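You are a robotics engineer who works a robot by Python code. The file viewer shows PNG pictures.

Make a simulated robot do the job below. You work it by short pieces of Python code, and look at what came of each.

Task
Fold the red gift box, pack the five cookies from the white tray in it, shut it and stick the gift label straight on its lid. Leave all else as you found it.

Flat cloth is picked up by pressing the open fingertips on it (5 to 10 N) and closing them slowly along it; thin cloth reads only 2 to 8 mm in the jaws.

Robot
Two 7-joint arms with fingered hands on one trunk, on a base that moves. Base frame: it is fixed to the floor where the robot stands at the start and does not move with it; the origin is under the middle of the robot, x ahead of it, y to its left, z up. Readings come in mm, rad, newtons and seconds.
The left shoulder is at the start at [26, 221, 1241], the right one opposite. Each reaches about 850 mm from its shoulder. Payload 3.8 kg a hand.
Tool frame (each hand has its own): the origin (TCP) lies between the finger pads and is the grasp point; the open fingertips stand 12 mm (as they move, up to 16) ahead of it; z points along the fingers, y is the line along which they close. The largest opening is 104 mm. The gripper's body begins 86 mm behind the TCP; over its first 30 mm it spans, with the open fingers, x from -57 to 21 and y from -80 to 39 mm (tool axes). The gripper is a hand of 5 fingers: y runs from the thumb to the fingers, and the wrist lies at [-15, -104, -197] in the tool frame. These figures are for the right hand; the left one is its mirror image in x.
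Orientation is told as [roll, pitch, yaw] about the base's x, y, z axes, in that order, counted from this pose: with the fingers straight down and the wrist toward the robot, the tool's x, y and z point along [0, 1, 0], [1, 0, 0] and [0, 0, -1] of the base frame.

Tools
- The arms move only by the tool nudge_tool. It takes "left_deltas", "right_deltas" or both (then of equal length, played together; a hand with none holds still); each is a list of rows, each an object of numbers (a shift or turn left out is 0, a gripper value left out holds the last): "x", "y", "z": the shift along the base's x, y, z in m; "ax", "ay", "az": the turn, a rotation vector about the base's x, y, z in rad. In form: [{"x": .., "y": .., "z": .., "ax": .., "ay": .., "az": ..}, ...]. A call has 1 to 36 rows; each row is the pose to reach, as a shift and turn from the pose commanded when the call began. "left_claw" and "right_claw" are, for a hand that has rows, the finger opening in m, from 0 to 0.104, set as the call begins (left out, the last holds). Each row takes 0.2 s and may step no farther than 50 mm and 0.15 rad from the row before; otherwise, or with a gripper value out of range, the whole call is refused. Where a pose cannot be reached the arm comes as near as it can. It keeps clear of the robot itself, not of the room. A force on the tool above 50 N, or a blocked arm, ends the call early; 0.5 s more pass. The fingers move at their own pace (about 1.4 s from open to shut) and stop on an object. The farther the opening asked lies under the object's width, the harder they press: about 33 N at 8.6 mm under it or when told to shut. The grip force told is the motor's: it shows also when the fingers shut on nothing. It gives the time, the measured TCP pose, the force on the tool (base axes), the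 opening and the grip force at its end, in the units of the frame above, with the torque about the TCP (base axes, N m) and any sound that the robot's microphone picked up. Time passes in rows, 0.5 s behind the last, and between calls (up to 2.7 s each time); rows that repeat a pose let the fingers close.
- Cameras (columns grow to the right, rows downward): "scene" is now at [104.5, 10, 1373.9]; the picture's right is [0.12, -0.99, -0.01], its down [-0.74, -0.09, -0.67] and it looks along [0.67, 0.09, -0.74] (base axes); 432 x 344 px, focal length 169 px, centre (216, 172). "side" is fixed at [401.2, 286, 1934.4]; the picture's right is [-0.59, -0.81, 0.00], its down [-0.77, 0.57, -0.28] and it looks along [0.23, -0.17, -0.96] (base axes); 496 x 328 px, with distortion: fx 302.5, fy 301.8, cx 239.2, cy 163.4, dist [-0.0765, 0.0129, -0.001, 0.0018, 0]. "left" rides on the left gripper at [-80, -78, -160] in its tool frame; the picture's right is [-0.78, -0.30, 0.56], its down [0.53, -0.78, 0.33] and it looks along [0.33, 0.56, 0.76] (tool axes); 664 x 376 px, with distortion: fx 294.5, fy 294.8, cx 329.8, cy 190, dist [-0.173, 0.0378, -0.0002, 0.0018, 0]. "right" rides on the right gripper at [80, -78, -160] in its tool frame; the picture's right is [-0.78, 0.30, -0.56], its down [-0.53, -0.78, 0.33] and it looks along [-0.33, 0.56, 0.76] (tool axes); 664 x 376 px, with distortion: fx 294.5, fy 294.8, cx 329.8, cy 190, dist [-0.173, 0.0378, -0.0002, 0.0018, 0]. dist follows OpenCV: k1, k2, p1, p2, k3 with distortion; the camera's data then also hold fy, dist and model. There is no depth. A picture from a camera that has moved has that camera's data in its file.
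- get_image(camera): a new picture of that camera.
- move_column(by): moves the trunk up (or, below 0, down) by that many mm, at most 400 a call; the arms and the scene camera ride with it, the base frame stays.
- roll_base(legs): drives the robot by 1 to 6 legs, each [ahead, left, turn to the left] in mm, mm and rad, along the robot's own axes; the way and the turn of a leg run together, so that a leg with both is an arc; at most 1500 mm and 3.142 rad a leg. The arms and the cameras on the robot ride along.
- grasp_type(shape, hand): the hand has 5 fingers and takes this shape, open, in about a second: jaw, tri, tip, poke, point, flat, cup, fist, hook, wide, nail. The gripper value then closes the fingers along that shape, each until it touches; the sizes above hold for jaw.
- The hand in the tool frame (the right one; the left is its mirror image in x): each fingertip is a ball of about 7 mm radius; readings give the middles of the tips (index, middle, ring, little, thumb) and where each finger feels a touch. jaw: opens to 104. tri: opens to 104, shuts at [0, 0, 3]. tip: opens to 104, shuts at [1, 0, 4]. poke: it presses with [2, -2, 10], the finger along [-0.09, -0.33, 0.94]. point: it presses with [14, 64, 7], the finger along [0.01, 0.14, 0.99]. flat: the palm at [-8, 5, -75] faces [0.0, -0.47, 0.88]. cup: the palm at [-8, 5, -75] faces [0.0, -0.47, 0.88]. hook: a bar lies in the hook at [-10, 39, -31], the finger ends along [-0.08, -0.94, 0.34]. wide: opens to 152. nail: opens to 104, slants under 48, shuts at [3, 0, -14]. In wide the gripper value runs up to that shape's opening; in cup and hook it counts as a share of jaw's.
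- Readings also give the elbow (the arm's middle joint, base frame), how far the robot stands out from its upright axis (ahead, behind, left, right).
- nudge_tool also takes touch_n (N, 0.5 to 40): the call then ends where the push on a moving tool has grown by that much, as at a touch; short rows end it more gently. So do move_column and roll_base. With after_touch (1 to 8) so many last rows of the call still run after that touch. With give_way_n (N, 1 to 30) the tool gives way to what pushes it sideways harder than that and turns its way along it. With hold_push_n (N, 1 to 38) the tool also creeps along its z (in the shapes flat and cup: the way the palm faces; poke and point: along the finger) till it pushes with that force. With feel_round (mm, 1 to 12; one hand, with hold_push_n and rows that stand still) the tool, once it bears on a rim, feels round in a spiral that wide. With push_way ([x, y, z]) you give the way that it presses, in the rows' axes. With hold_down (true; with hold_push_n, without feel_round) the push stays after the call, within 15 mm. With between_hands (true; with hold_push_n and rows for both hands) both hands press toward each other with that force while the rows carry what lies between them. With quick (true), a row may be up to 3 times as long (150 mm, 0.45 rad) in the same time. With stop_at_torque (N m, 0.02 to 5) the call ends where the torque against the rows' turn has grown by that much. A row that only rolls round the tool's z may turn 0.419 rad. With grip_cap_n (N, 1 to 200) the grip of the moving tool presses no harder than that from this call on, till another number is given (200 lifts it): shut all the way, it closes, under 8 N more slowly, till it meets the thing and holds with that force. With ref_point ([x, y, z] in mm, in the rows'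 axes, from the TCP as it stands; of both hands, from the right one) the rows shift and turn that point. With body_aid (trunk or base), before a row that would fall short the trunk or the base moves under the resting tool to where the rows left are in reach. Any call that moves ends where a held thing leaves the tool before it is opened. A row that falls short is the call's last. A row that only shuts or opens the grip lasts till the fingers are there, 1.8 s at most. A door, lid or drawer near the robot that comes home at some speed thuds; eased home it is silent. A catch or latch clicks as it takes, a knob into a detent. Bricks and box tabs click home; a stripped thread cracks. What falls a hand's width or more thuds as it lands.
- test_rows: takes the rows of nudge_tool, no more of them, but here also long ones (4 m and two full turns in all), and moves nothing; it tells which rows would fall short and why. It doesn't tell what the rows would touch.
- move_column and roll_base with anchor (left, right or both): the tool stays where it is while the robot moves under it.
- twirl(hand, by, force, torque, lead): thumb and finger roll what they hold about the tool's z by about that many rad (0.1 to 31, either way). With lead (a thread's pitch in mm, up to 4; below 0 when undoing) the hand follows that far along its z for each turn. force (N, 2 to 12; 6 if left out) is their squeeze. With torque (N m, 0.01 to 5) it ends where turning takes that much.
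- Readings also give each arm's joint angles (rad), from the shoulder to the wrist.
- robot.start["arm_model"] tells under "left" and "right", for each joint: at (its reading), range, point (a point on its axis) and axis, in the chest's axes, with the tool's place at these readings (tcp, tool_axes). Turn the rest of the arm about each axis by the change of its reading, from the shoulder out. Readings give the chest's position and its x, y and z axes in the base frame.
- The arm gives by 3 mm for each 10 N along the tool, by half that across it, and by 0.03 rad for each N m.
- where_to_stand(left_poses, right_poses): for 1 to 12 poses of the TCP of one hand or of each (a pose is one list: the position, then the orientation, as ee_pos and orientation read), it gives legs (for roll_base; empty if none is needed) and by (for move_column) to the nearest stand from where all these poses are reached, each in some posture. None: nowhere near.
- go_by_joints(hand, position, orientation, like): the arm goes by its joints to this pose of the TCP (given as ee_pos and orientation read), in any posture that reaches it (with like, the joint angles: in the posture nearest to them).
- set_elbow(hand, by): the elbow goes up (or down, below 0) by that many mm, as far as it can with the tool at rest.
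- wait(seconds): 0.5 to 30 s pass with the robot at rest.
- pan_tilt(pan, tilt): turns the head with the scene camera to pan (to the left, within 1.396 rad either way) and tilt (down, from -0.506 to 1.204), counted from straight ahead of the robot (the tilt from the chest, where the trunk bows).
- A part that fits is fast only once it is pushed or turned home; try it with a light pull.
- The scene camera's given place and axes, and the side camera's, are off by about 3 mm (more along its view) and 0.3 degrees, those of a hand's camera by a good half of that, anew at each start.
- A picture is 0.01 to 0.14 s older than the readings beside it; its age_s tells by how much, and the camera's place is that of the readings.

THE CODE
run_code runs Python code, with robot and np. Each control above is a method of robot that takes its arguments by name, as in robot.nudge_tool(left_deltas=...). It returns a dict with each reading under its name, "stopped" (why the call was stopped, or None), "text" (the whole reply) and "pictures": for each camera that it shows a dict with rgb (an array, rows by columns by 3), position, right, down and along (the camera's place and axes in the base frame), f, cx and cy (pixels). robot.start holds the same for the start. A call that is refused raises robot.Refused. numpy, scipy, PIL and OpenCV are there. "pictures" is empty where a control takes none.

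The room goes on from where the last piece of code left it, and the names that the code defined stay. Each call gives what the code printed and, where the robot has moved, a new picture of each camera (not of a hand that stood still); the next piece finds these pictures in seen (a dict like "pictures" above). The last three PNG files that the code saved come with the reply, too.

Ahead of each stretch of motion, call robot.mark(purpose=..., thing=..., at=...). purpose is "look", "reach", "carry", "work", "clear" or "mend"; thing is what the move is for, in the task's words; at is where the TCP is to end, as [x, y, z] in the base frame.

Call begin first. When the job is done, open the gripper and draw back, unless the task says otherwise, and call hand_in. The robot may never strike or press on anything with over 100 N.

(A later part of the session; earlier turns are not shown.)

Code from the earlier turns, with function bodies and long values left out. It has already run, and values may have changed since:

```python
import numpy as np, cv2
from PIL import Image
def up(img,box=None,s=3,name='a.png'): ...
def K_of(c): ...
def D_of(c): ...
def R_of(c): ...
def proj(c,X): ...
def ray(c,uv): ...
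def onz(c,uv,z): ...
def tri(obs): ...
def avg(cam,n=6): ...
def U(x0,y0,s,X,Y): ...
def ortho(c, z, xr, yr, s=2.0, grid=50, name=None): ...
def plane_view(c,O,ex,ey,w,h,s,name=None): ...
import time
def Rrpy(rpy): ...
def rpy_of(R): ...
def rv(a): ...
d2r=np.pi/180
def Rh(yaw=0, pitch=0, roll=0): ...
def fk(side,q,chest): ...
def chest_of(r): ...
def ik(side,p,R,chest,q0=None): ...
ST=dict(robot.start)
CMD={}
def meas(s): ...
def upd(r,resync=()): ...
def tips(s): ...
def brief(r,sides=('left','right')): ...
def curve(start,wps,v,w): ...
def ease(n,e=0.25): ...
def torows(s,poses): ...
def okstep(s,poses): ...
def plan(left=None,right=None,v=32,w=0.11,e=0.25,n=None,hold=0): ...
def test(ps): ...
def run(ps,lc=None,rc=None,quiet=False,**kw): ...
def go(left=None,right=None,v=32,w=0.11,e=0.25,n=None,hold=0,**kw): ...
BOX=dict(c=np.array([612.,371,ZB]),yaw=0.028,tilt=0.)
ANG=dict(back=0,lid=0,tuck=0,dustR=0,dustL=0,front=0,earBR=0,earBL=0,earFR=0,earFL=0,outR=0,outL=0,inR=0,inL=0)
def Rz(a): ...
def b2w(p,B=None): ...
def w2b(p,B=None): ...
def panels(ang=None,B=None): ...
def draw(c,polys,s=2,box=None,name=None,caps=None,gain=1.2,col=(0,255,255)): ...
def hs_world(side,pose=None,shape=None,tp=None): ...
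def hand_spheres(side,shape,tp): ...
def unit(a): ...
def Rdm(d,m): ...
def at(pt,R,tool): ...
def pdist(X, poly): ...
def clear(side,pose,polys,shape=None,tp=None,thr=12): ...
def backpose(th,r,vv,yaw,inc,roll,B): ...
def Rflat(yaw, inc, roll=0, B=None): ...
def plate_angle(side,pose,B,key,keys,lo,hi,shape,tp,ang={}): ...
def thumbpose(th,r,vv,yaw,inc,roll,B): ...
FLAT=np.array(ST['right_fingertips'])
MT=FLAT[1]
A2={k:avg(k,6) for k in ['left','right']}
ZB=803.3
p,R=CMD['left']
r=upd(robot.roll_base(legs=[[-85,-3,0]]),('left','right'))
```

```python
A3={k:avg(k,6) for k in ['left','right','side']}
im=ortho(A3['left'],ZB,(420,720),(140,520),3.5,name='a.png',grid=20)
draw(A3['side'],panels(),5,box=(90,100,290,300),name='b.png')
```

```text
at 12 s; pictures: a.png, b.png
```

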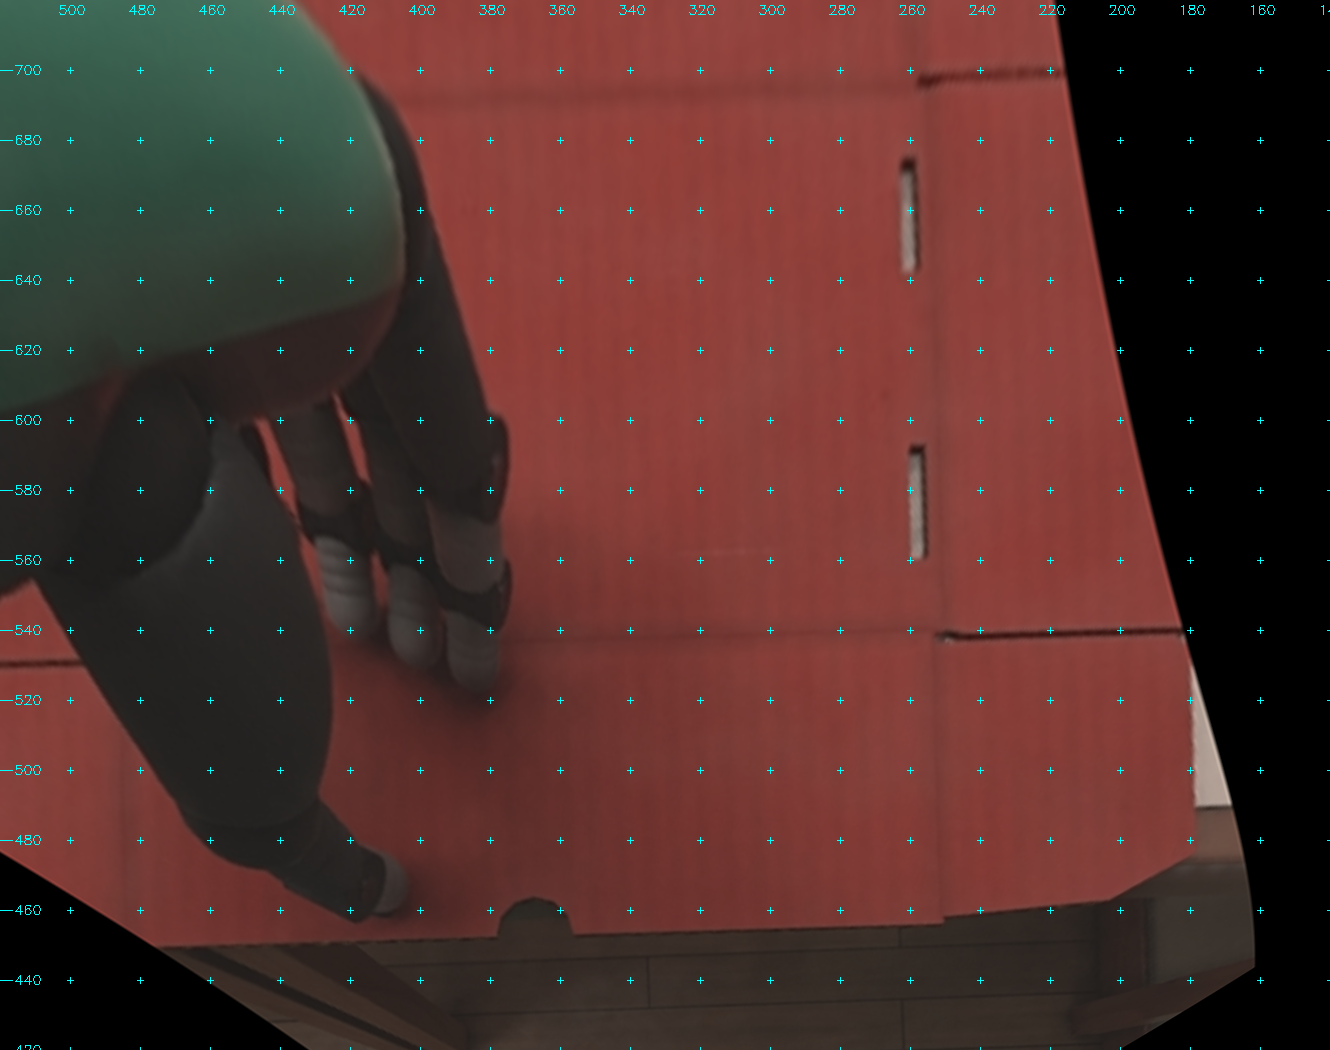

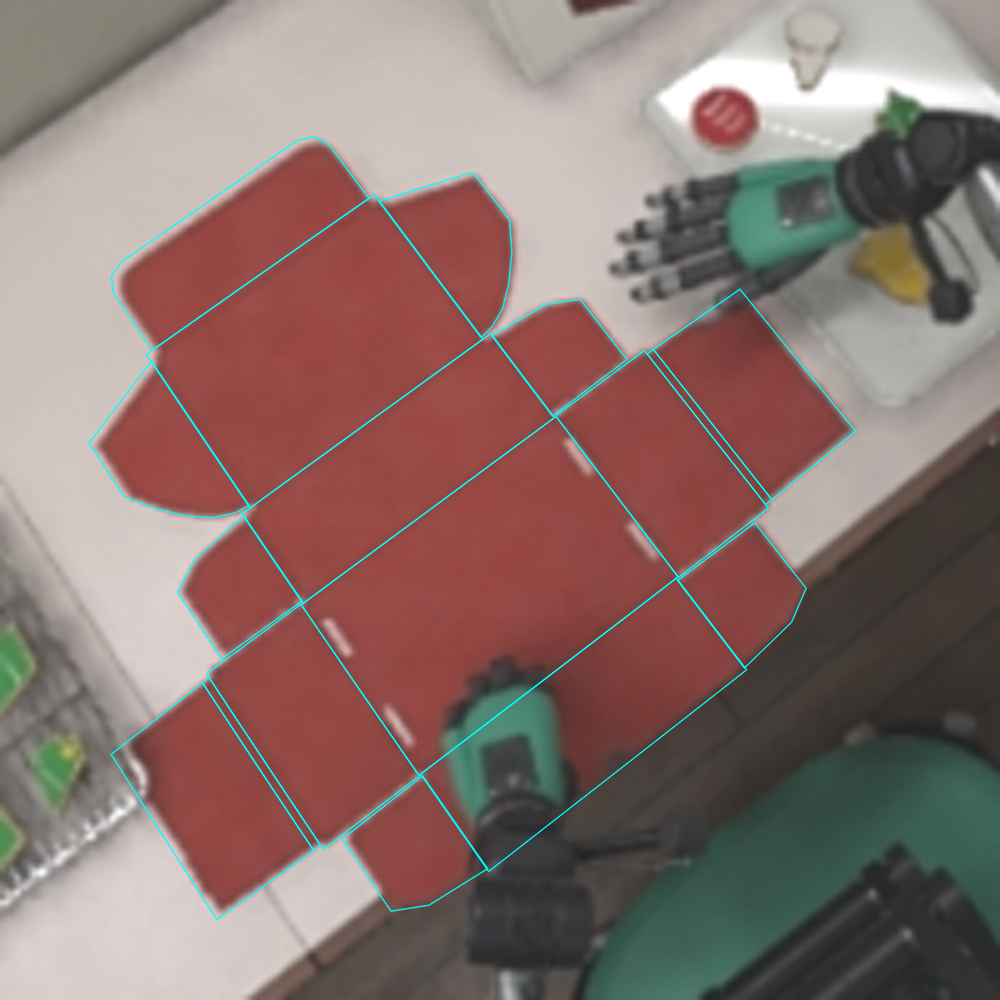

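```python
Rp=Rh(-38,68)
Pp=np.array([466.,397,802.5]);PIN=np.array([0,0,3.])
Lg=at(Pp,Rp,PIN)
zt=Rp[:,2]
Lpre=(Lg[0]+[-38,22,2],Rp)
p,R=CMD['left']
wl=[(p+[-14,6,16],Rh(-22,8)),(p+[-48,16,14],Rh(-30,38)),Lpre,Lg]
ps=plan(left=wl,v=22,w=0.11)
JL40=np.array([[-6,27,3.5],[10.5,27,4.2],[27.7,27,0.6],[42.8,29,-12.3],[-0.5,-28,3.1]])
for x in ps['left']:
    print(x[0].round(),(x[0]+x[1]@JL40[4]).round(),clear('left',x,panels(),'jaw',JL40,6))
test(ps)
Llift=(Lg[0]+[-75,0,150],Rh(-38,62))
test({'left':[Lg,(Lg[0]+[-30,0,20],Rp),Llift,(Lg[0]+[-85,0,-5],Rp),(Lg[0]+[-120,22,-5],Rp)]})
```

```text
[492. 400. 821.] [465. 409. 817.] {}
[486. 403. 829.] [460. 412. 823.] {}
[479. 405. 831.] [454. 415. 823.] {}
[472. 408. 831.] [448. 418. 821.] {}
[465. 410. 831.] [442. 420. 818.] {}
[458. 412. 830.] [437. 422. 814.] {}
[452. 414. 830.] [433. 423. 811.] {}
[446. 415. 829.] [429. 425. 808.] {}
[440. 417. 825.] [425. 425. 803.] {}
[434. 418. 819.] [422. 426. 795.] {}
[429. 420. 812.] [419. 426. 787.] {}
[426. 421. 807.] [419. 426. 781.] {}
[427. 420. 805.] [421. 424. 778.] {}
[439. 413. 804.] [433. 417. 777.] {}
[454. 405. 804.] [447. 409. 777.] {}
[464. 399. 804.] [457. 403. 777.] {}
rows 16
left hand would fall short: row 14, 15, 16 (row 14: the arm would meet the robot's body; short by 15.0 mm and 0.035 rad; the last pose is in reach with the trunk moved by -50.0 mm; with body_aid the robot looks for a place from which the rows are in reach)
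left fingertips at the last pose, as now bent (base frame): [[472.0, 384.0, 832.0], [483.0, 397.0, 832.0], [490.0, 412.0, 833.0], [491.0, 431.0, 839.0], [456.0, 404.0, 771.0]]
rows 5
left hand would fall short: row 1, 2, 4, 5 (row 1: the arm would meet the robot's body; short by 2.0 mm and 0.07 rad; the last pose is in reach with the trunk moved by -50.0 mm; with body_aid the robot looks for a place from which the rows are in reach)
left fingertips at the last pose, as now bent (base frame): [[352.0, 406.0, 827.0], [363.0, 419.0, 827.0], [370.0, 434.0, 828.0], [371.0, 453.0, 834.0], [336.0, 426.0, 766.0]]
at 12 s; pictures: scene, side
```

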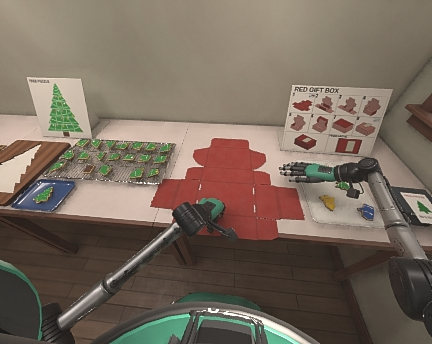

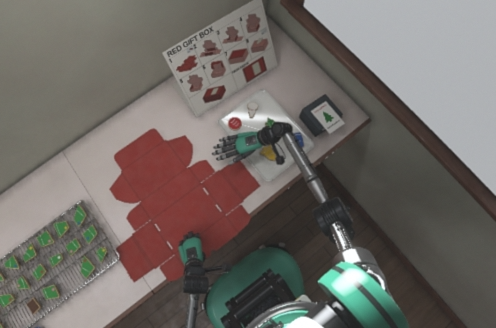

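```python
for yaw,pit in[(-38,58),(-48,68),(-48,60),(-58,68),(-58,60),(-20,60)]:
    Rp=Rh(yaw,pit);Lg=at(Pp,Rp,PIN)
    q,e,mg=ik('left',*Lg,chest_of(ST),ST['left_joint angles'])
    t=robot.test_rows(left_deltas=torows('left',[(Lg[0]+[-38,10,2],Rp),Lg,(Lg[0]+[-30,0,20],Rp),(Lg[0]+[-75,0,150],Rp),(Lg[0]+[-85,0,0],Rp),(Lg[0]+[-120,15,5],Rp)]))['text'].split('\n')[0]
    print(yaw,pit,q,np.round(fk('left',q,chest_of(ST))[2][3]),clear('left',Lg,panels(),'jaw',JL40,8),t[:130])
```

```text
-38 58 [-0.36  0.53 -0.54  1.74  0.13  0.55  0.08] [ 66. 705. 993.] {} every row is in reach
-48 68 [-0.14  0.61 -0.73  1.51  0.14  0.88  0.19] [120. 722. 991.] {} left hand would fall short: row 5 (row 5: the arm would meet the robot's body; short by 6.0 mm and 0.0 rad; another posture of the
-48 60 [-0.17  0.69 -0.72  1.66  0.16  0.67  0.19] [ 115.  740. 1003.] {'front': (7.5, 66)} every row is in reach
-58 68 [-0.03  0.65 -0.78  1.44 -0.    0.96  0.39] [147. 729. 994.] {'front': (7.2, 62), 'earFL': (1.6, 58)} every row is in reach
-58 60 [-0.03  0.75 -0.81  1.59  0.02  0.75  0.4 ] [ 148.  753. 1010.] {'front': (3.4, 63)} every row is in reach
-20 60 [-0.13  0.64 -1.02  1.72 -2.04 -0.91  2.34] [116. 724. 992.] {} left hand would fall short: row 1, 2, 3, 4, 5, 6 (row 1: the arm would meet the robot's body; short by 15.0 mm and 0.227 rad; no c
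at 12 s; pictures: scene, side
```

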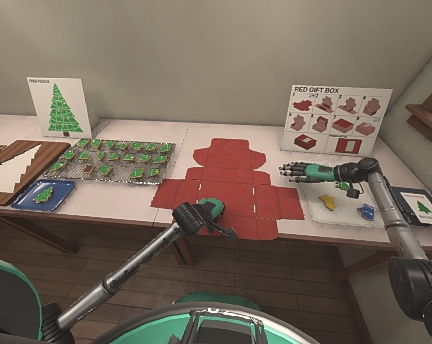

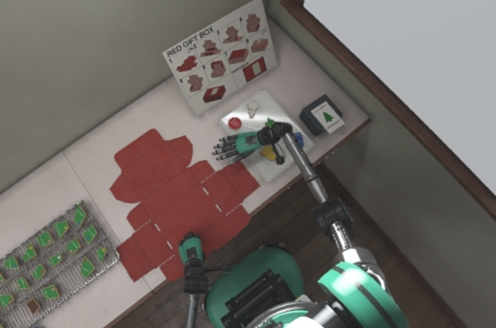

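```python
Rp=Rh(-48,62);Lg=at(Pp,Rp,PIN)
p,R=CMD['left']
Lpre=(Lg[0]+[-33,18,1],Rp)
wl=[(p+[-14,6,16],Rh(-25,8)),(p+[-52,16,12],Rh(-38,36)),Lpre,Lg]
ps=plan(left=wl,v=20,w=0.11)
print([clear('left',x,panels(),'jaw',JL40,5) for x in ps['left']])
t=robot.test_rows(left_deltas=torows('left',ps['left']))['text'];print(t[:200])
if t.startswith('every'):
    robot.mark(purpose='mend',thing='red gift box',at=Lg[0].round().tolist())
    r=run(ps,lc=40);print(tips('left'),ST['left_joint angles'])
```

```text
[{}, {}, {}, {}, {}, {}, {}, {}, {}, {}, {}, {}, {}, {}, {}, {}]
every row is in reach
left fingertips at the last pose, as now bent (base frame): [[472.0, 381.0, 830.0], [484.0, 392.0, 830.0], [494.0, 405.0, 832.0], [499.0, 423.0, 839.0], [455.0, 408.0, 772.0]]
t 15.3 stopped: None
  left pos [465.6 396.9 801.9] rpy [-0.003, -1.076, -0.834] F [-1.0, 0.1, -0.2] M [-0.01, 0.03, -0.01] w 39.9 g 0.0 cmd-meas [-1.37  2.07  2.01]
   | left_touch: [-, -, -, -, [5.3, -30.3, 10.9]]
   | left joints allow a turn about the tool's z of: [3.316, -0.698]
[[472.39 380.32 823.26]
 [484.83 392.2  823.39]
 [494.16 405.6  825.36]
 [500.16 423.3  833.9 ]
 [459.37 405.09 775.73]] [-0.293, 0.506, -0.489, 1.614, -0.229, 0.728, 0.447]
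at 15 s; pictures: scene, left, side
```

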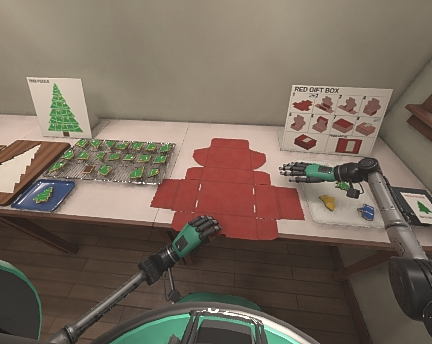

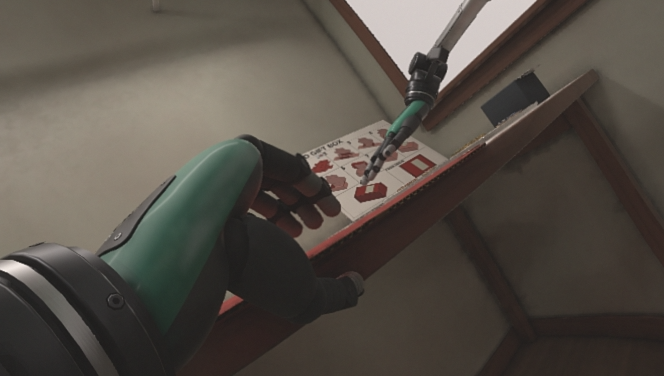

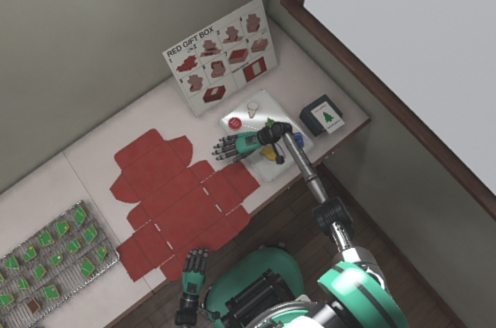

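```python
cl=avg('left',6)
def edge_x(y): return 489.5-(y-173)*0.031
E={'top':np.array([[edge_x(y),y,801.8] for y in(620,-480)]),'bot':np.array([[edge_x(y),y,801.8-30] for y in(620,-480)])}
E2={k:np.linspace(v[0],v[1],30) for k,v in E.items()}
draw(cl,{**E2,'f':panels()['front']},3,box=(180,40,620,376),name='a.png',gain=2.2)
up(cv2.convertScaleAbs(cl['rgb'],alpha=2.5),(220,150,460,376),5,'b.png')
print(cl['position'])
```

```text
[286.9 476.6 809.2]
at 15 s; pictures: a.png, b.png
```

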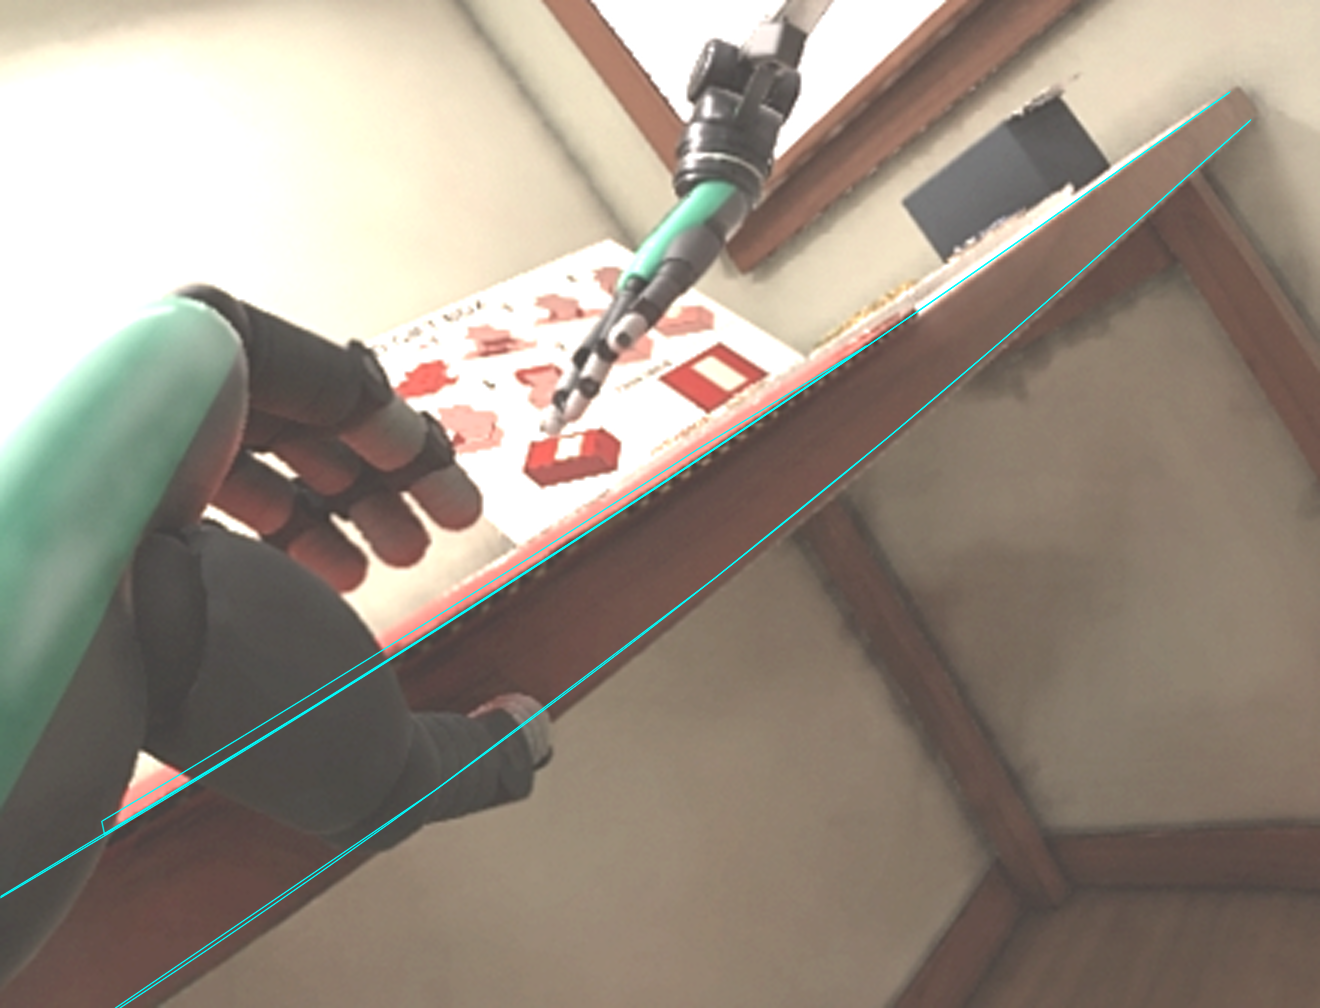

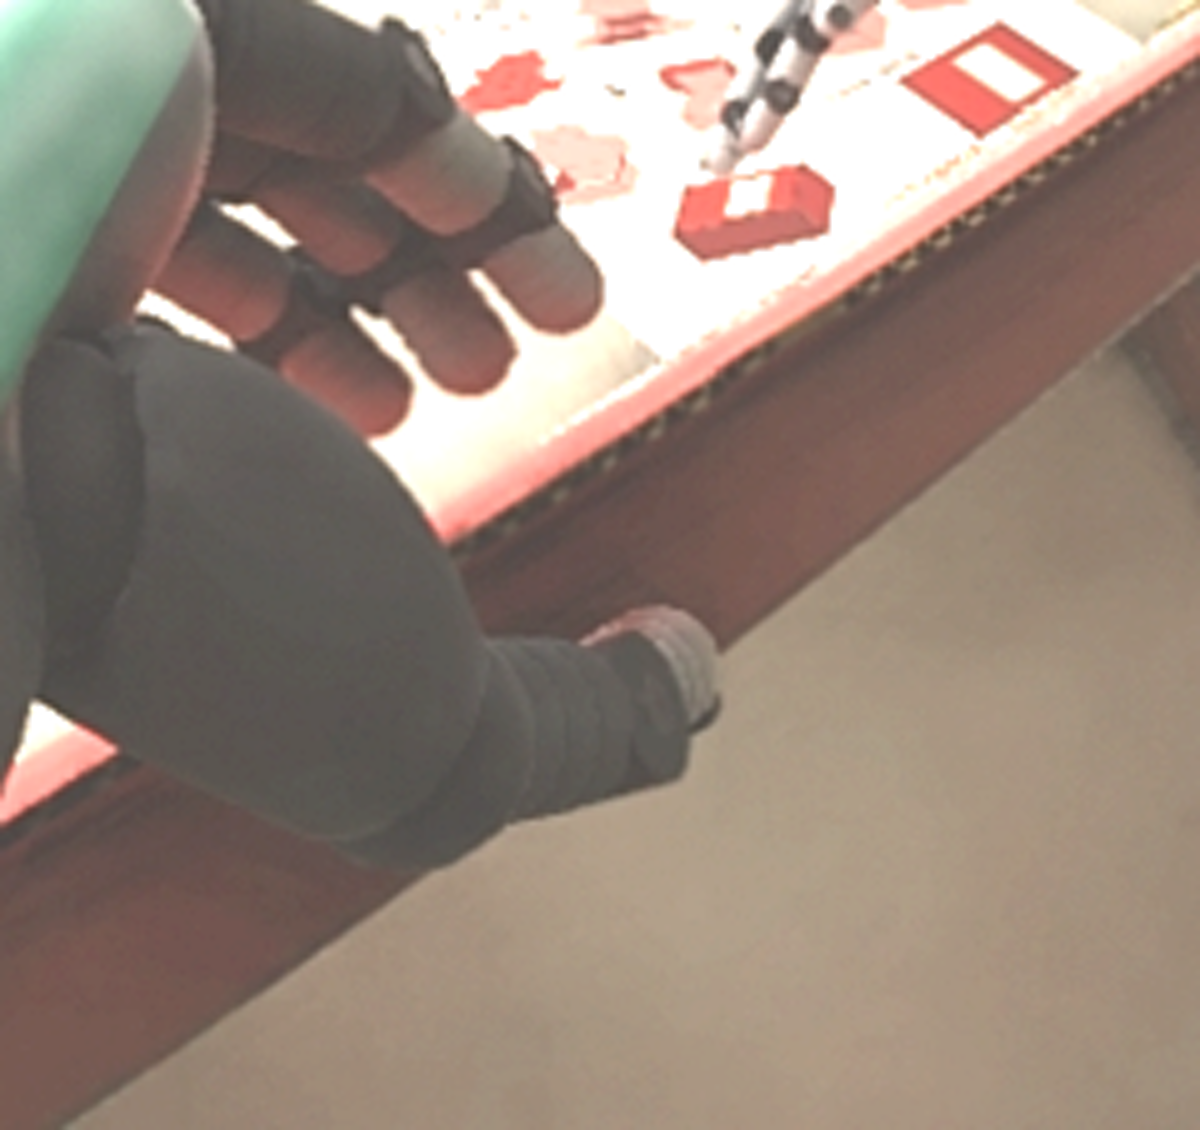

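```python
r=upd(robot.wait(seconds=0.5));brief(r,['left']);print(ST['left_fingertips'])
```

```text
t 15.8 stopped: None
  left pos [465.5 397.2 802.7] rpy [-0.002, -1.078, -0.835] F [-1.3, 0.1, -0.5] M [0.01, 0.06, -0.03] w 40.0 g 0.0 cmd-meas [-1.27  1.77  1.21]
   | left_mean force: [-0.44, 0.22, -0.22]
   | left_touch: [-, -, -, -, [4.5, -30.8, 12.1]]
   | right_mean force: [-0.01, 0.15, -0.23]
[[-6.1, 26.8, 4.7], [11.1, 26.7, 4.2], [27.0, 26.7, 0.0], [43.3, 29.9, -12.1], [0.9, -27.9, 3.4]]
at 16 s; pictures: scene, side
```

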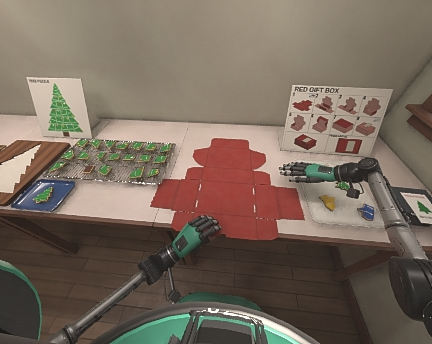

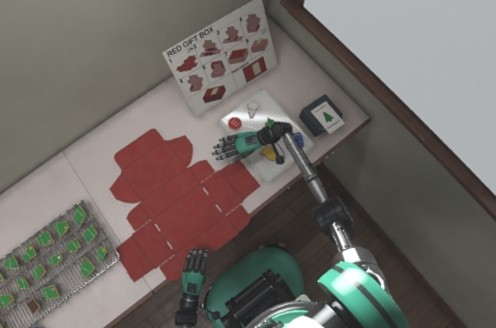

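```python
robot.mark(purpose='reach',thing='red gift box',at=Lg[0].round().tolist())
r=run({'left':[CMD['left']]*2},lc=0,grip_cap_n=9)
print(tips('left'),ST['left_fingertips'])
```

```text
t 18.8 stopped: None
  left pos [462.4 397.1 804. ] rpy [-0.003, -1.079, -0.837] F [-4.9, -0.5, 0.3] M [-0.01, -0.02, -0.02] w 4.3 g 9.0 cmd-meas [ 1.83  1.87 -0.09]
   | left_mean force: [-4.16, 0.59, -0.32]
   | left_touch: [[-6.4, 2.7, 6.0], [14.4, 6.0, 8.4], [28.3, 2.1, 2.9], -, [-1.3, -9.4, 1.9]]
   | right_mean force: [-0.13, 0.04, -0.19]
   | left joints allow a turn about the tool's z of: [3.316, -0.698]
[[462.3  388.09 809.64]
 [476.1  398.46 810.06]
 [485.05 413.35 809.83]
 [489.01 431.85 814.86]
 [456.91 394.81 794.85]] [[-6.1, 8.1, 3.2], [11.1, 9.2, 4.3], [27.7, 6.6, -0.1], [43.0, 5.8, -12.3], [-5.6, -9.0, 2.6]]
at 19 s; pictures: scene, left, side
```

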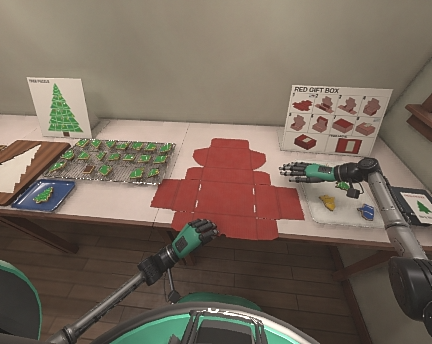

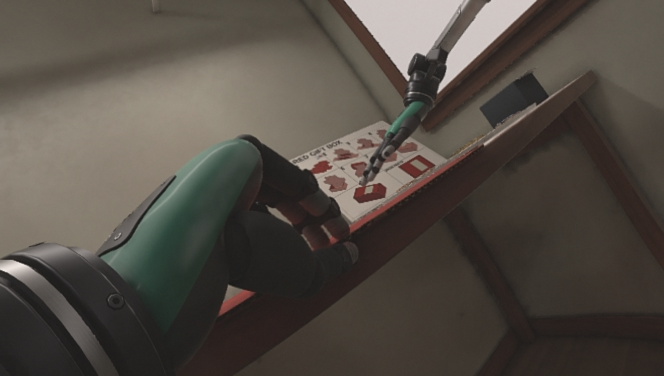

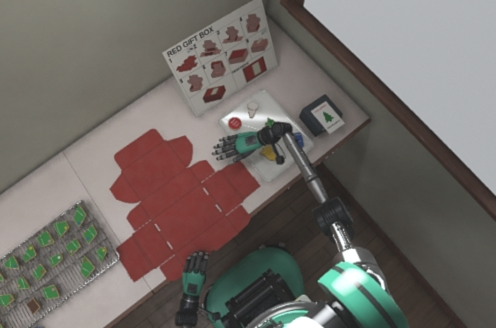

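```python
p,R=CMD['left'];Lg0=(p.copy(),R.copy())
test({'left':[(p+[-35,0,20],R),(p+[-97,0,150],R),(p+[-97,0,0],R),(p+[-125,15,5],R)]})
robot.mark(purpose='work',thing='red gift box',at=(p+[-40,0,35]).round().tolist())
r=go(left=[(p+[-14,0,4],R),(p+[-40,0,35],R)],v=10)
print(tips('left'),ST['left_fingertips'])
```

```text
rows 4
every row is in reach
left fingertips at the last pose, as now bent (base frame): [[339.0, 405.0, 814.0], [352.0, 415.0, 815.0], [362.0, 430.0, 815.0], [366.0, 448.0, 820.0], [334.0, 411.0, 799.0]]
t 20.7 stopped: None
  left pos [424.9 397.5 836.6] rpy [-0.002, -1.081, -0.835] F [0.3, 0.1, -0.2] M [-0.05, -0.06, 0.03] w 4.0 g 5.9 cmd-meas [-0.67  1.47  2.31]
   | left_touch: [[-5.9, 4.2, 5.1], [10.4, 1.7, 4.3], -, -, [-2.3, -3.6, -3.9]]
   | left joints allow a turn about the tool's z of: [3.142, -1.222]
[[425.43 386.92 842.88]
 [436.69 400.56 841.18]
 [447.43 413.58 842.49]
 [451.39 432.34 847.46]
 [421.5  396.93 828.87]] [[-6.7, 9.4, 4.3], [10.8, 6.7, 2.8], [27.5, 6.7, 0.0], [43.0, 5.8, -12.3], [-2.9, -7.7, 2.0]]
at 21 s; pictures: scene, left, side
```

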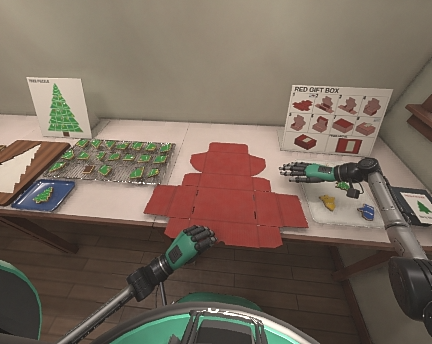

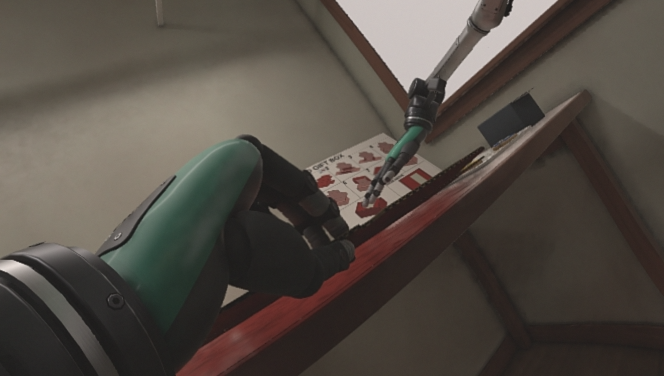

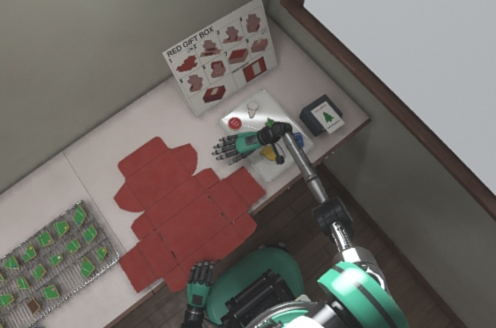

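```python
p,R=Lg0
robot.mark(purpose='work',thing='red gift box',at=(p+[-86,0,150]).round().tolist())
r=go(left=[(p+[-76,0,75],R),(p+[-86,0,150],R)],v=18)
print(tips('left'),ST['left_fingertips'])
A4={k:avg(k,6) for k in ['left','right','side','scene']}
up(cv2.convertScaleAbs(A4['right']['rgb'],alpha=1.5),None,2,'a.png')
```

```text
t 23.0 stopped: None
  left pos [378.  396.6 953.5] rpy [-0.003, -1.078, -0.836] F [-0.7, -0.3, -0.9] M [-0.02, -0.02, 0.01] w 0.7 g 8.8 cmd-meas [0.23 2.37 0.41]
   | left_touch: [[-5.6, 3.1, 3.2], [8.9, -1.0, 4.1], -, -, [-3.2, -0.4, 1.9]]
   | left joints allow a turn about the tool's z of: [1.745, -1.047]
[[378.37 388.12 958.95]
 [389.72 400.62 957.01]
 [399.96 414.21 957.26]
 [404.58 431.37 964.37]
 [374.11 394.19 947.36]] [[-5.4, 7.9, 3.2], [11.4, 5.4, 2.6], [28.1, 4.1, -0.4], [43.0, 5.8, -12.3], [-4.5, -5.8, 2.2]]
at 23 s; pictures: scene, left, side, a.png
```

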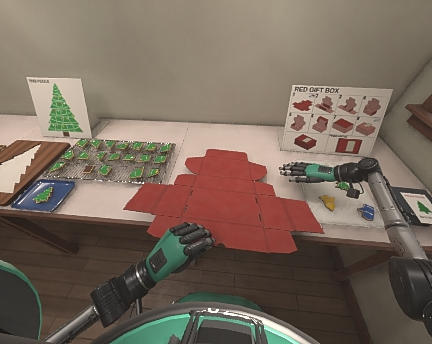

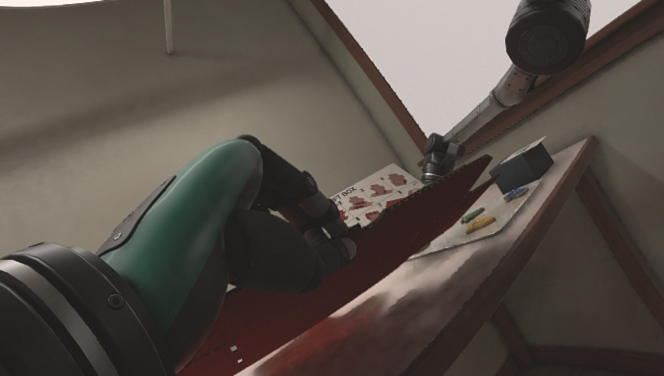

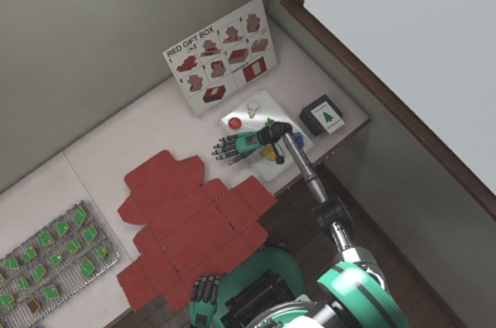

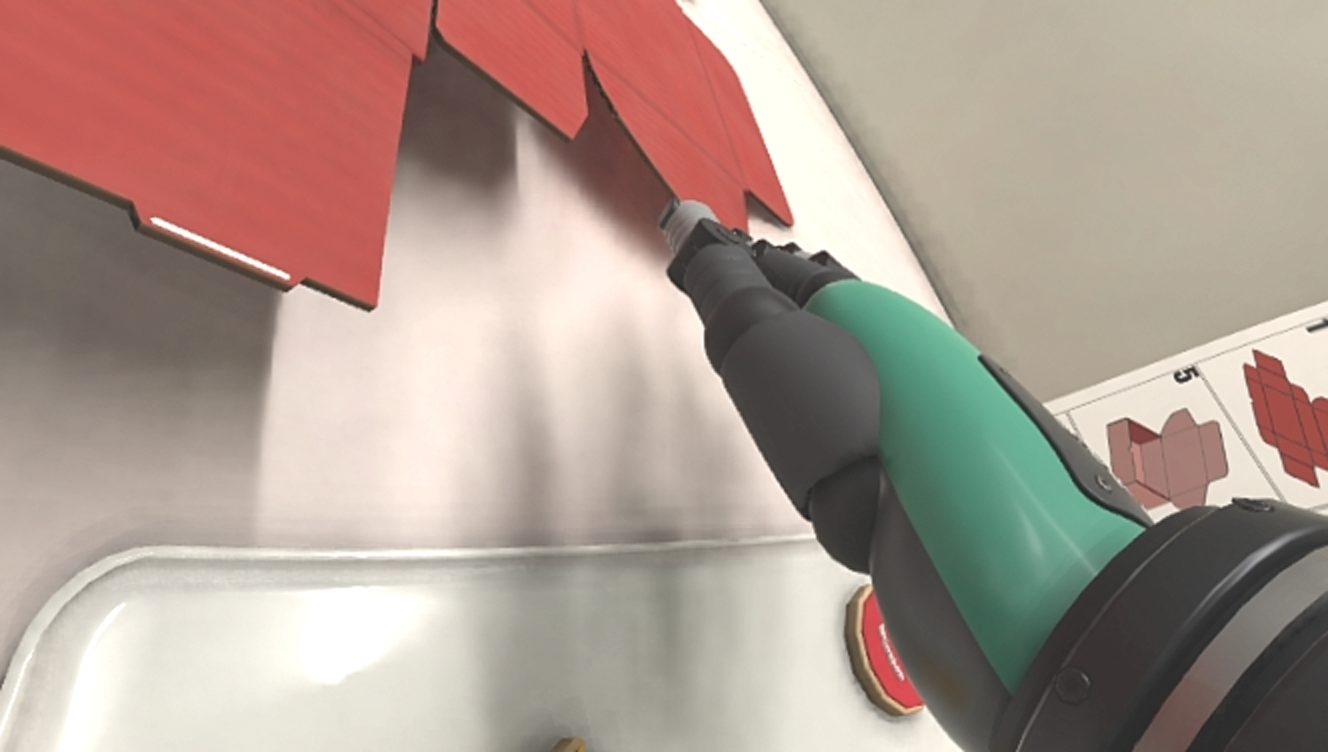

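```python
def RB(B): return Rz(B['yaw'])@rv([0,B.get('pitch',0),0])@rv([B.get('roll',0),0,0])
def b2w(p,B=None):
    B=B or BOX;return B['c']+np.array(p,float)@RB(B).T
def w2b(p,B=None):
    B=B or BOX;return (np.array(p,float)-B['c'])@RB(B)
def masks(c):
    im=c['rgb'].astype(float)+3;r,g,b=im[...,0],im[...,1],im[...,2]
    red=np.clip((r/np.maximum(g,b)-1.25)/0.55,0,1)
    bright=g>75
    green=g>1.15*r
    known=((red>0.6)|(bright&~green)).astype(np.uint8)
    known=cv2.morphologyEx(known,cv2.MORPH_CLOSE,np.ones((5,5),np.uint8))
    return red.astype(np.float32),known.astype(np.float32)
def render(c,polys,ss=3):
    H,W=c['rgb'].shape[:2];im=np.zeros((H*ss,W*ss),np.uint8)
    for p in polys.values():
        pts=np.concatenate([np.linspace(a,b,7)[:-1] for a,b in zip(p,np.roll(p,-1,0))])
        Xc=(pts-c['position'])@R_of(c).T
        Xc[:,2]=np.maximum(Xc[:,2],np.hypot(Xc[:,0],Xc[:,1])/2.2)
        uv=proj(c,Xc@np.linalg.inv(R_of(c).T)+c['position'])
        cv2.fillPoly(im,[np.round(((uv+.5)*ss-.5)*16).astype(np.int32)],255,cv2.LINE_8,4)
    return cv2.resize(im.astype(np.float32)/255,(W,H),interpolation=cv2.INTER_AREA)
def unpack(x,names,B,ang):
    B=dict(B);B['c']=B['c'].copy();a=dict(ang)
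    for n,v in zip(names,x):
        if n in'xyz': B['c']['xyz'.index(n)]=v
        elif n in('yaw','pitch','roll'): B[n]=v*d2r
        else: a[n]=v
    return B,a
def fit(cams,names,B=None,ang=None,sig=(4,1.5),pts=None,wp=3):
    B=B or BOX;ang={**ANG,**(ang or {})}
    x=np.array([B['c']['xyz'.index(n)] if n in'xyz' else B.get(n,0)/d2r if n in('yaw','pitch','roll') else ang[n] for n in names],float);x0=x.copy()
    M=[masks(c) for c in cams]
    for sg in sig:
        def res(x):
            Bx,a=unpack(x,names,B,ang);pl=panels(a,Bx);o=[]
            for c,(red,kn) in zip(cams,M):
                o.append(cv2.GaussianBlur((render(c,pl)-red)*kn,(0,0),sg)[::2,::2].ravel())
            for c,k,i,uv in(pts or []): o.append((proj(c,pl[k][i])[0]-uv)*wp)
            return np.concatenate(o+[(x-x0)*0.01])
        r0=res(x)
        for it in range(8):
            J=np.array([(res(x+np.eye(len(x))[i]*0.7)-res(x-np.eye(len(x))[i]*0.7))/1.4 for i in range(len(x))]).T
            dx=np.linalg.solve(J.T@J+0.003*np.eye(len(x)),-J.T@r0);dx=np.clip(dx,-12,12)
            for st in(2,1,.5,.25):
                r1=res(x+dx*st)
                if r1@r1<r0@r0: x=x+dx*st;r0=r1;break
            else: break
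            if abs(dx).max()<0.1: break
    print(dict(zip(names,np.round(x,1).tolist())))
    return unpack(x,names,B,ang)
def show(cams,B=None,ang=None,s=2):
    pl=panels(ang,B);ims=[]
    for i,(k,c) in enumerate(cams.items()):
        if k=='side': ims.append(draw(c,pl,4,box=(80,110,290,328),gain=1.4))
        elif k=='scene': ims.append(draw(c,pl,4,box=(110,50,340,268),gain=1.3))
        else: draw(c,pl,s,name=k+'_o.png',gain=1.5)
    if ims: Image.fromarray(np.concatenate(ims,1)).save('fixed_o.png')
Bt=dict(c=np.array([520.,371,895]),yaw=0.03,pitch=0.33,roll=0)
t0=time.time()
Bt,at_=fit([A4['side'],A4['scene'],A4['right']],['x','y','z','yaw','pitch','roll','front','back','lid','tuck','outR','outL'],Bt,dict(back=4,lid=4,front=4))
print(time.time()-t0)
show({k:A4[k] for k in('side','scene','right')},Bt,at_)
pl=panels(at_,Bt)
for k in('back','earBR','dustR','tuck','inR','front'): print(k,pl[k].round().tolist())
```

```text
{'x': 515.1, 'y': 376.2, 'z': 903.1, 'yaw': 2.6, 'pitch': 18.6, 'roll': 3.3, 'front': 7.2, 'back': 3.9, 'lid': 2.1, 'tuck': 0.6, 'outR': -1.1, 'outL': -0.2}
15.286458730697632
back [[592.0, 263.0, 872.0], [674.0, 267.0, 850.0], [667.0, 499.0, 863.0], [585.0, 496.0, 885.0]]
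earBR [[594.0, 264.0, 872.0], [597.0, 192.0, 867.0], [656.0, 195.0, 852.0], [668.0, 219.0, 850.0], [672.0, 267.0, 851.0]]
dustR [[676.0, 275.0, 850.0], [678.0, 263.0, 849.0], [685.0, 248.0, 847.0], [699.0, 233.0, 843.0], [719.0, 217.0, 838.0], [742.0, 203.0, 832.0], [793.0, 205.0, 821.0], [816.0, 280.0, 819.0]]
tuck [[823.0, 286.0, 818.0], [881.0, 288.0, 805.0], [894.0, 294.0, 803.0], [899.0, 307.0, 802.0], [894.0, 477.0, 812.0], [889.0, 489.0, 814.0], [876.0, 494.0, 817.0], [817.0, 492.0, 829.0]]
inR [[450.0, 164.0, 914.0], [454.0, 82.0, 907.0], [590.0, 88.0, 861.0], [591.0, 171.0, 866.0]]
front [[439.0, 489.0, 934.0], [362.0, 485.0, 971.0], [368.0, 252.0, 958.0], [445.0, 257.0, 921.0]]
at 23 s; pictures: right_o.png, fixed_o.png
```

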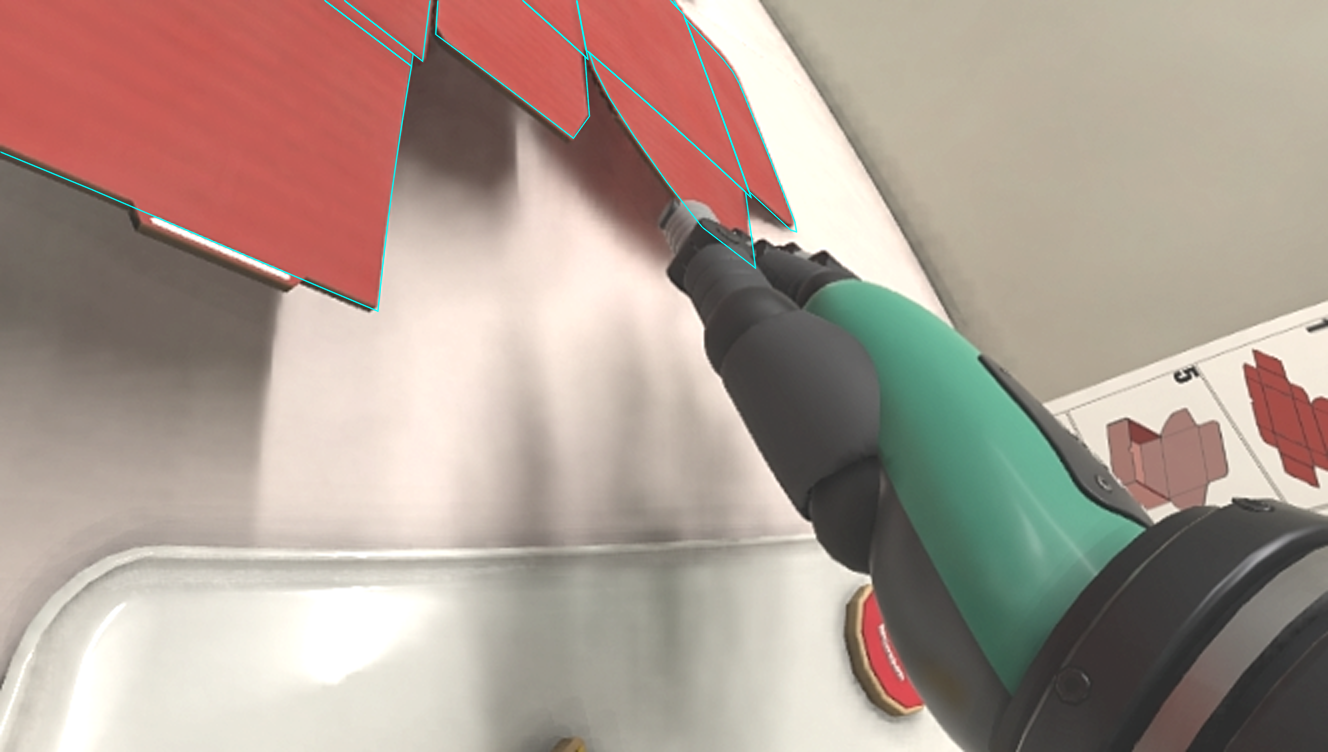

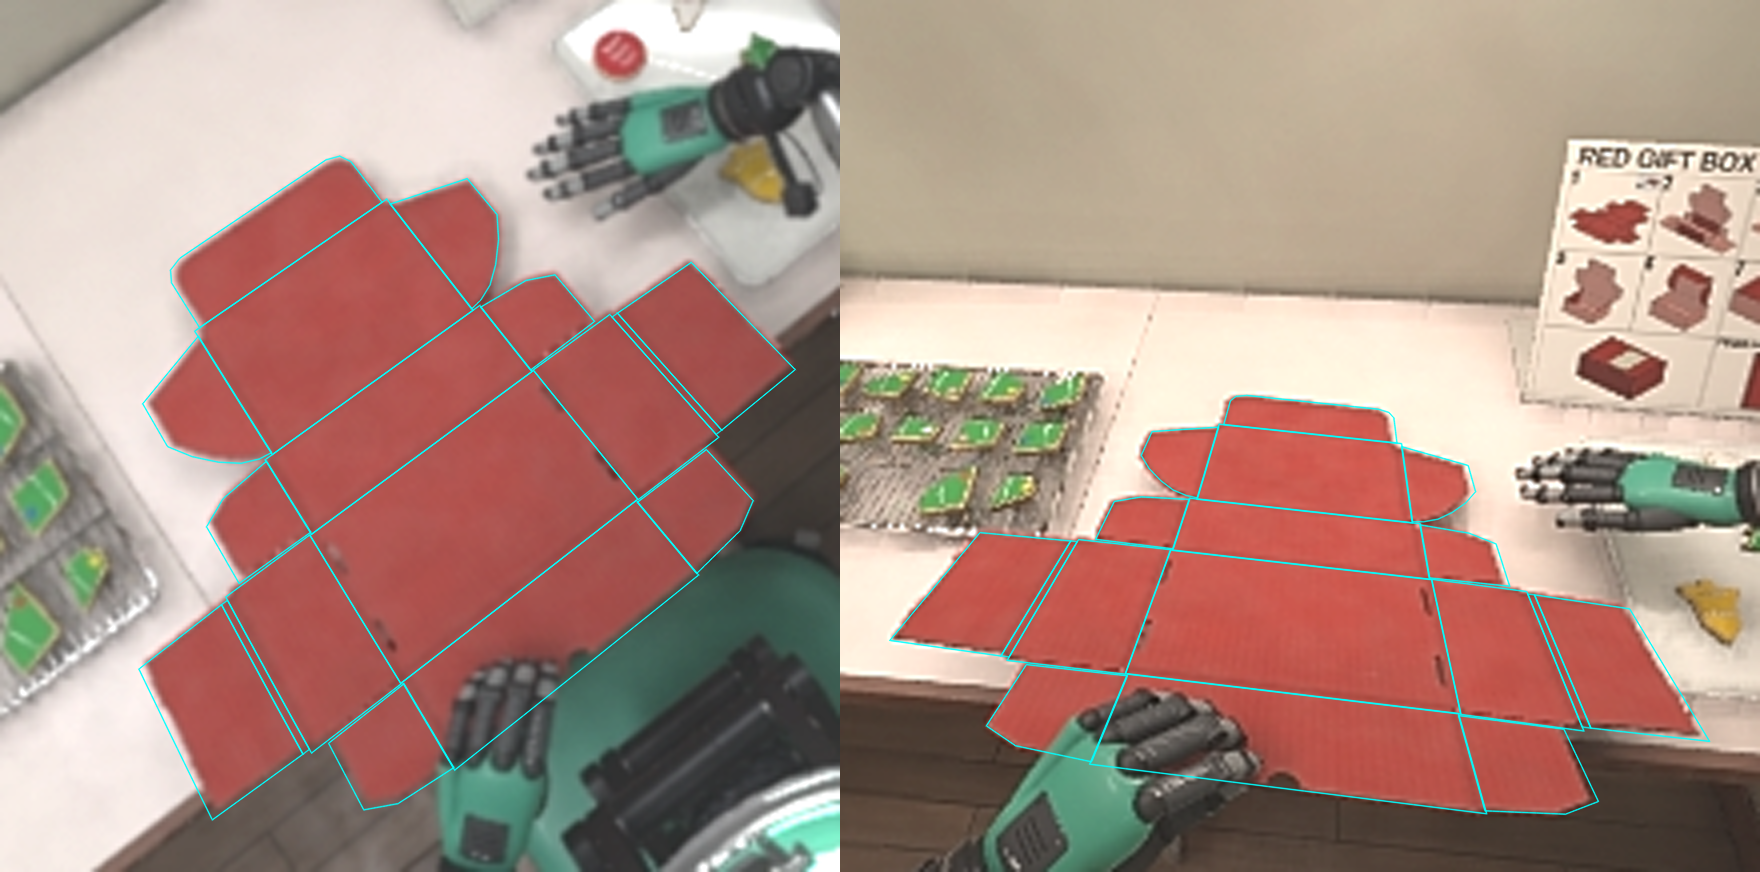

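```python
ZT=801.6
def low(side,pose,shape=None,tp=None):
    X,rr=hs_world(side,pose,shape,tp);h=X[:,2]-rr;i=h.argmin();m=X[:,1]<75
    return round(h[i]-ZT,1),int(i),(round(h[m].min()-ZT,1) if m.any() else None)
Rin=Rflat(76,14)
wr=[at([680,170,824],Rflat(70,15),MT),at([682,215,815],Rin,MT),at([690,292,814],Rin,MT)]
ps=plan(right=wr,v=22)
for x in ps['right']: print((x[0]+x[1]@MT).round(),low('right',x),clear('right',x,pl,thr=10))
test(ps)
```

```text
[728. 158. 851.] (np.float64(41.0), 9, np.float64(65.5)) {}
[706. 161. 841.] (np.float64(30.5), 9, np.float64(54.6)) {}
[686. 166. 829.] (np.float64(18.9), 9, np.float64(42.4)) {}
[679. 174. 822.] (np.float64(11.3), 9, np.float64(37.1)) {}
[681. 198. 816.] (np.float64(5.9), 9, np.float64(33.5)) {}
[683. 222. 815.] (np.float64(4.4), 9, np.float64(49.7)) {'earBR': (9.2, 5)}
[686. 244. 814.] (np.float64(4.0), 9, np.float64(50.8)) {'earBR': (1.6, 3), 'dustR': (8.5, 54)}
[689. 266. 814.] (np.float64(3.7), 9, np.float64(64.3)) {'earBR': (-2.6, 1), 'dustR': (-2.9, 52)}
[690. 282. 814.] (np.float64(3.6), 9, np.float64(78.0)) {'earBR': (-9.6, 10), 'dustR': (-7.7, 51)}
[690. 292. 814.] (np.float64(3.6), 9, np.float64(78.0)) {'earBR': (-10.4, 10), 'dustR': (-7.6, 33)}
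rows 10
every row is in reach
right fingertips at the last pose, as now bent (base frame): [[666.0, 284.0, 813.0], [690.0, 292.0, 814.0], [710.0, 278.0, 817.0], [727.0, 250.0, 823.0], [629.0, 249.0, 829.0]]
at 23 s; pictures: scene, side
```

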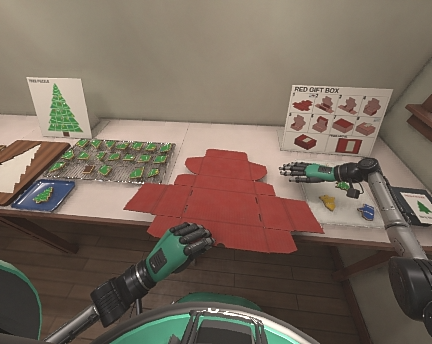

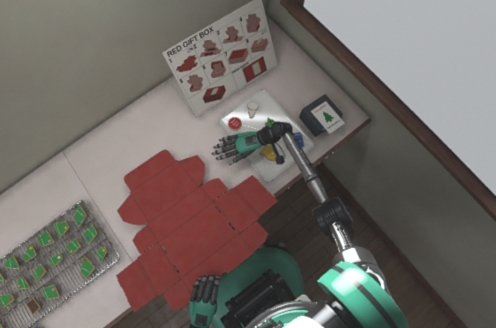

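```python
for inc in(2,5,8):
  for xx,yy in((682,280),(682,295)):
    x=at([xx,yy,814],Rflat(76,inc),MT);print(inc,xx,yy,low('right',x),clear('right',x,pl,thr=10),ik('right',*x,chest_of(ST),ST['right_joint angles'])[1:])
X,rr=hs_world('right',x);print(len(X))
x=at([680,170,820],Rflat(72,6),MT);print(low('right',x),clear('right',x,pl,thr=15))
```

```text
2 682 280 (np.float64(-1.1), 60, np.float64(19.5)) {'dustR': (5.4, 51), 'inR': (-5.0, 74)} (np.float64(0.0011224795691876918), np.float64(0.6040067258885284))
2 682 295 (np.float64(-1.1), 60, np.float64(28.6)) {'earBR': (7.5, 26), 'dustR': (0.7, 48), 'inR': (-13.6, 74)} (np.float64(0.0009248289581943828), np.float64(0.6395092217352105))
5 682 280 (np.float64(1.7), 9, np.float64(31.0)) {'earBR': (6.4, 25), 'dustR': (2.6, 51), 'inR': (-12.0, 74)} (np.float64(0.0006515858923635123), np.float64(0.7096984695090063))
5 682 295 (np.float64(1.7), 9, np.float64(41.3)) {'earBR': (1.9, 26), 'dustR': (-2.5, 48), 'inR': (-25.6, 74)} (np.float64(0.0005735610236283953), np.float64(0.7242027844657742))
8 682 280 (np.float64(2.3), 9, np.float64(42.2)) {'earBR': (1.7, 25), 'dustR': (-0.2, 51), 'inR': (-10.6, 74)} (np.float64(0.0004557817718552993), np.float64(0.7711940836770883))
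8 682 295 (np.float64(2.3), 9, np.float64(53.8)) {'earBR': (-3.4, 26), 'dustR': (-5.1, 48), 'inR': (-14.9, 74)} (np.float64(0.0004131651533032272), np.float64(0.7576039762650013))
79
(np.float64(7.9), 9, np.float64(14.9)) {}
at 23 s; pictures: none, as the robot has not moved
```

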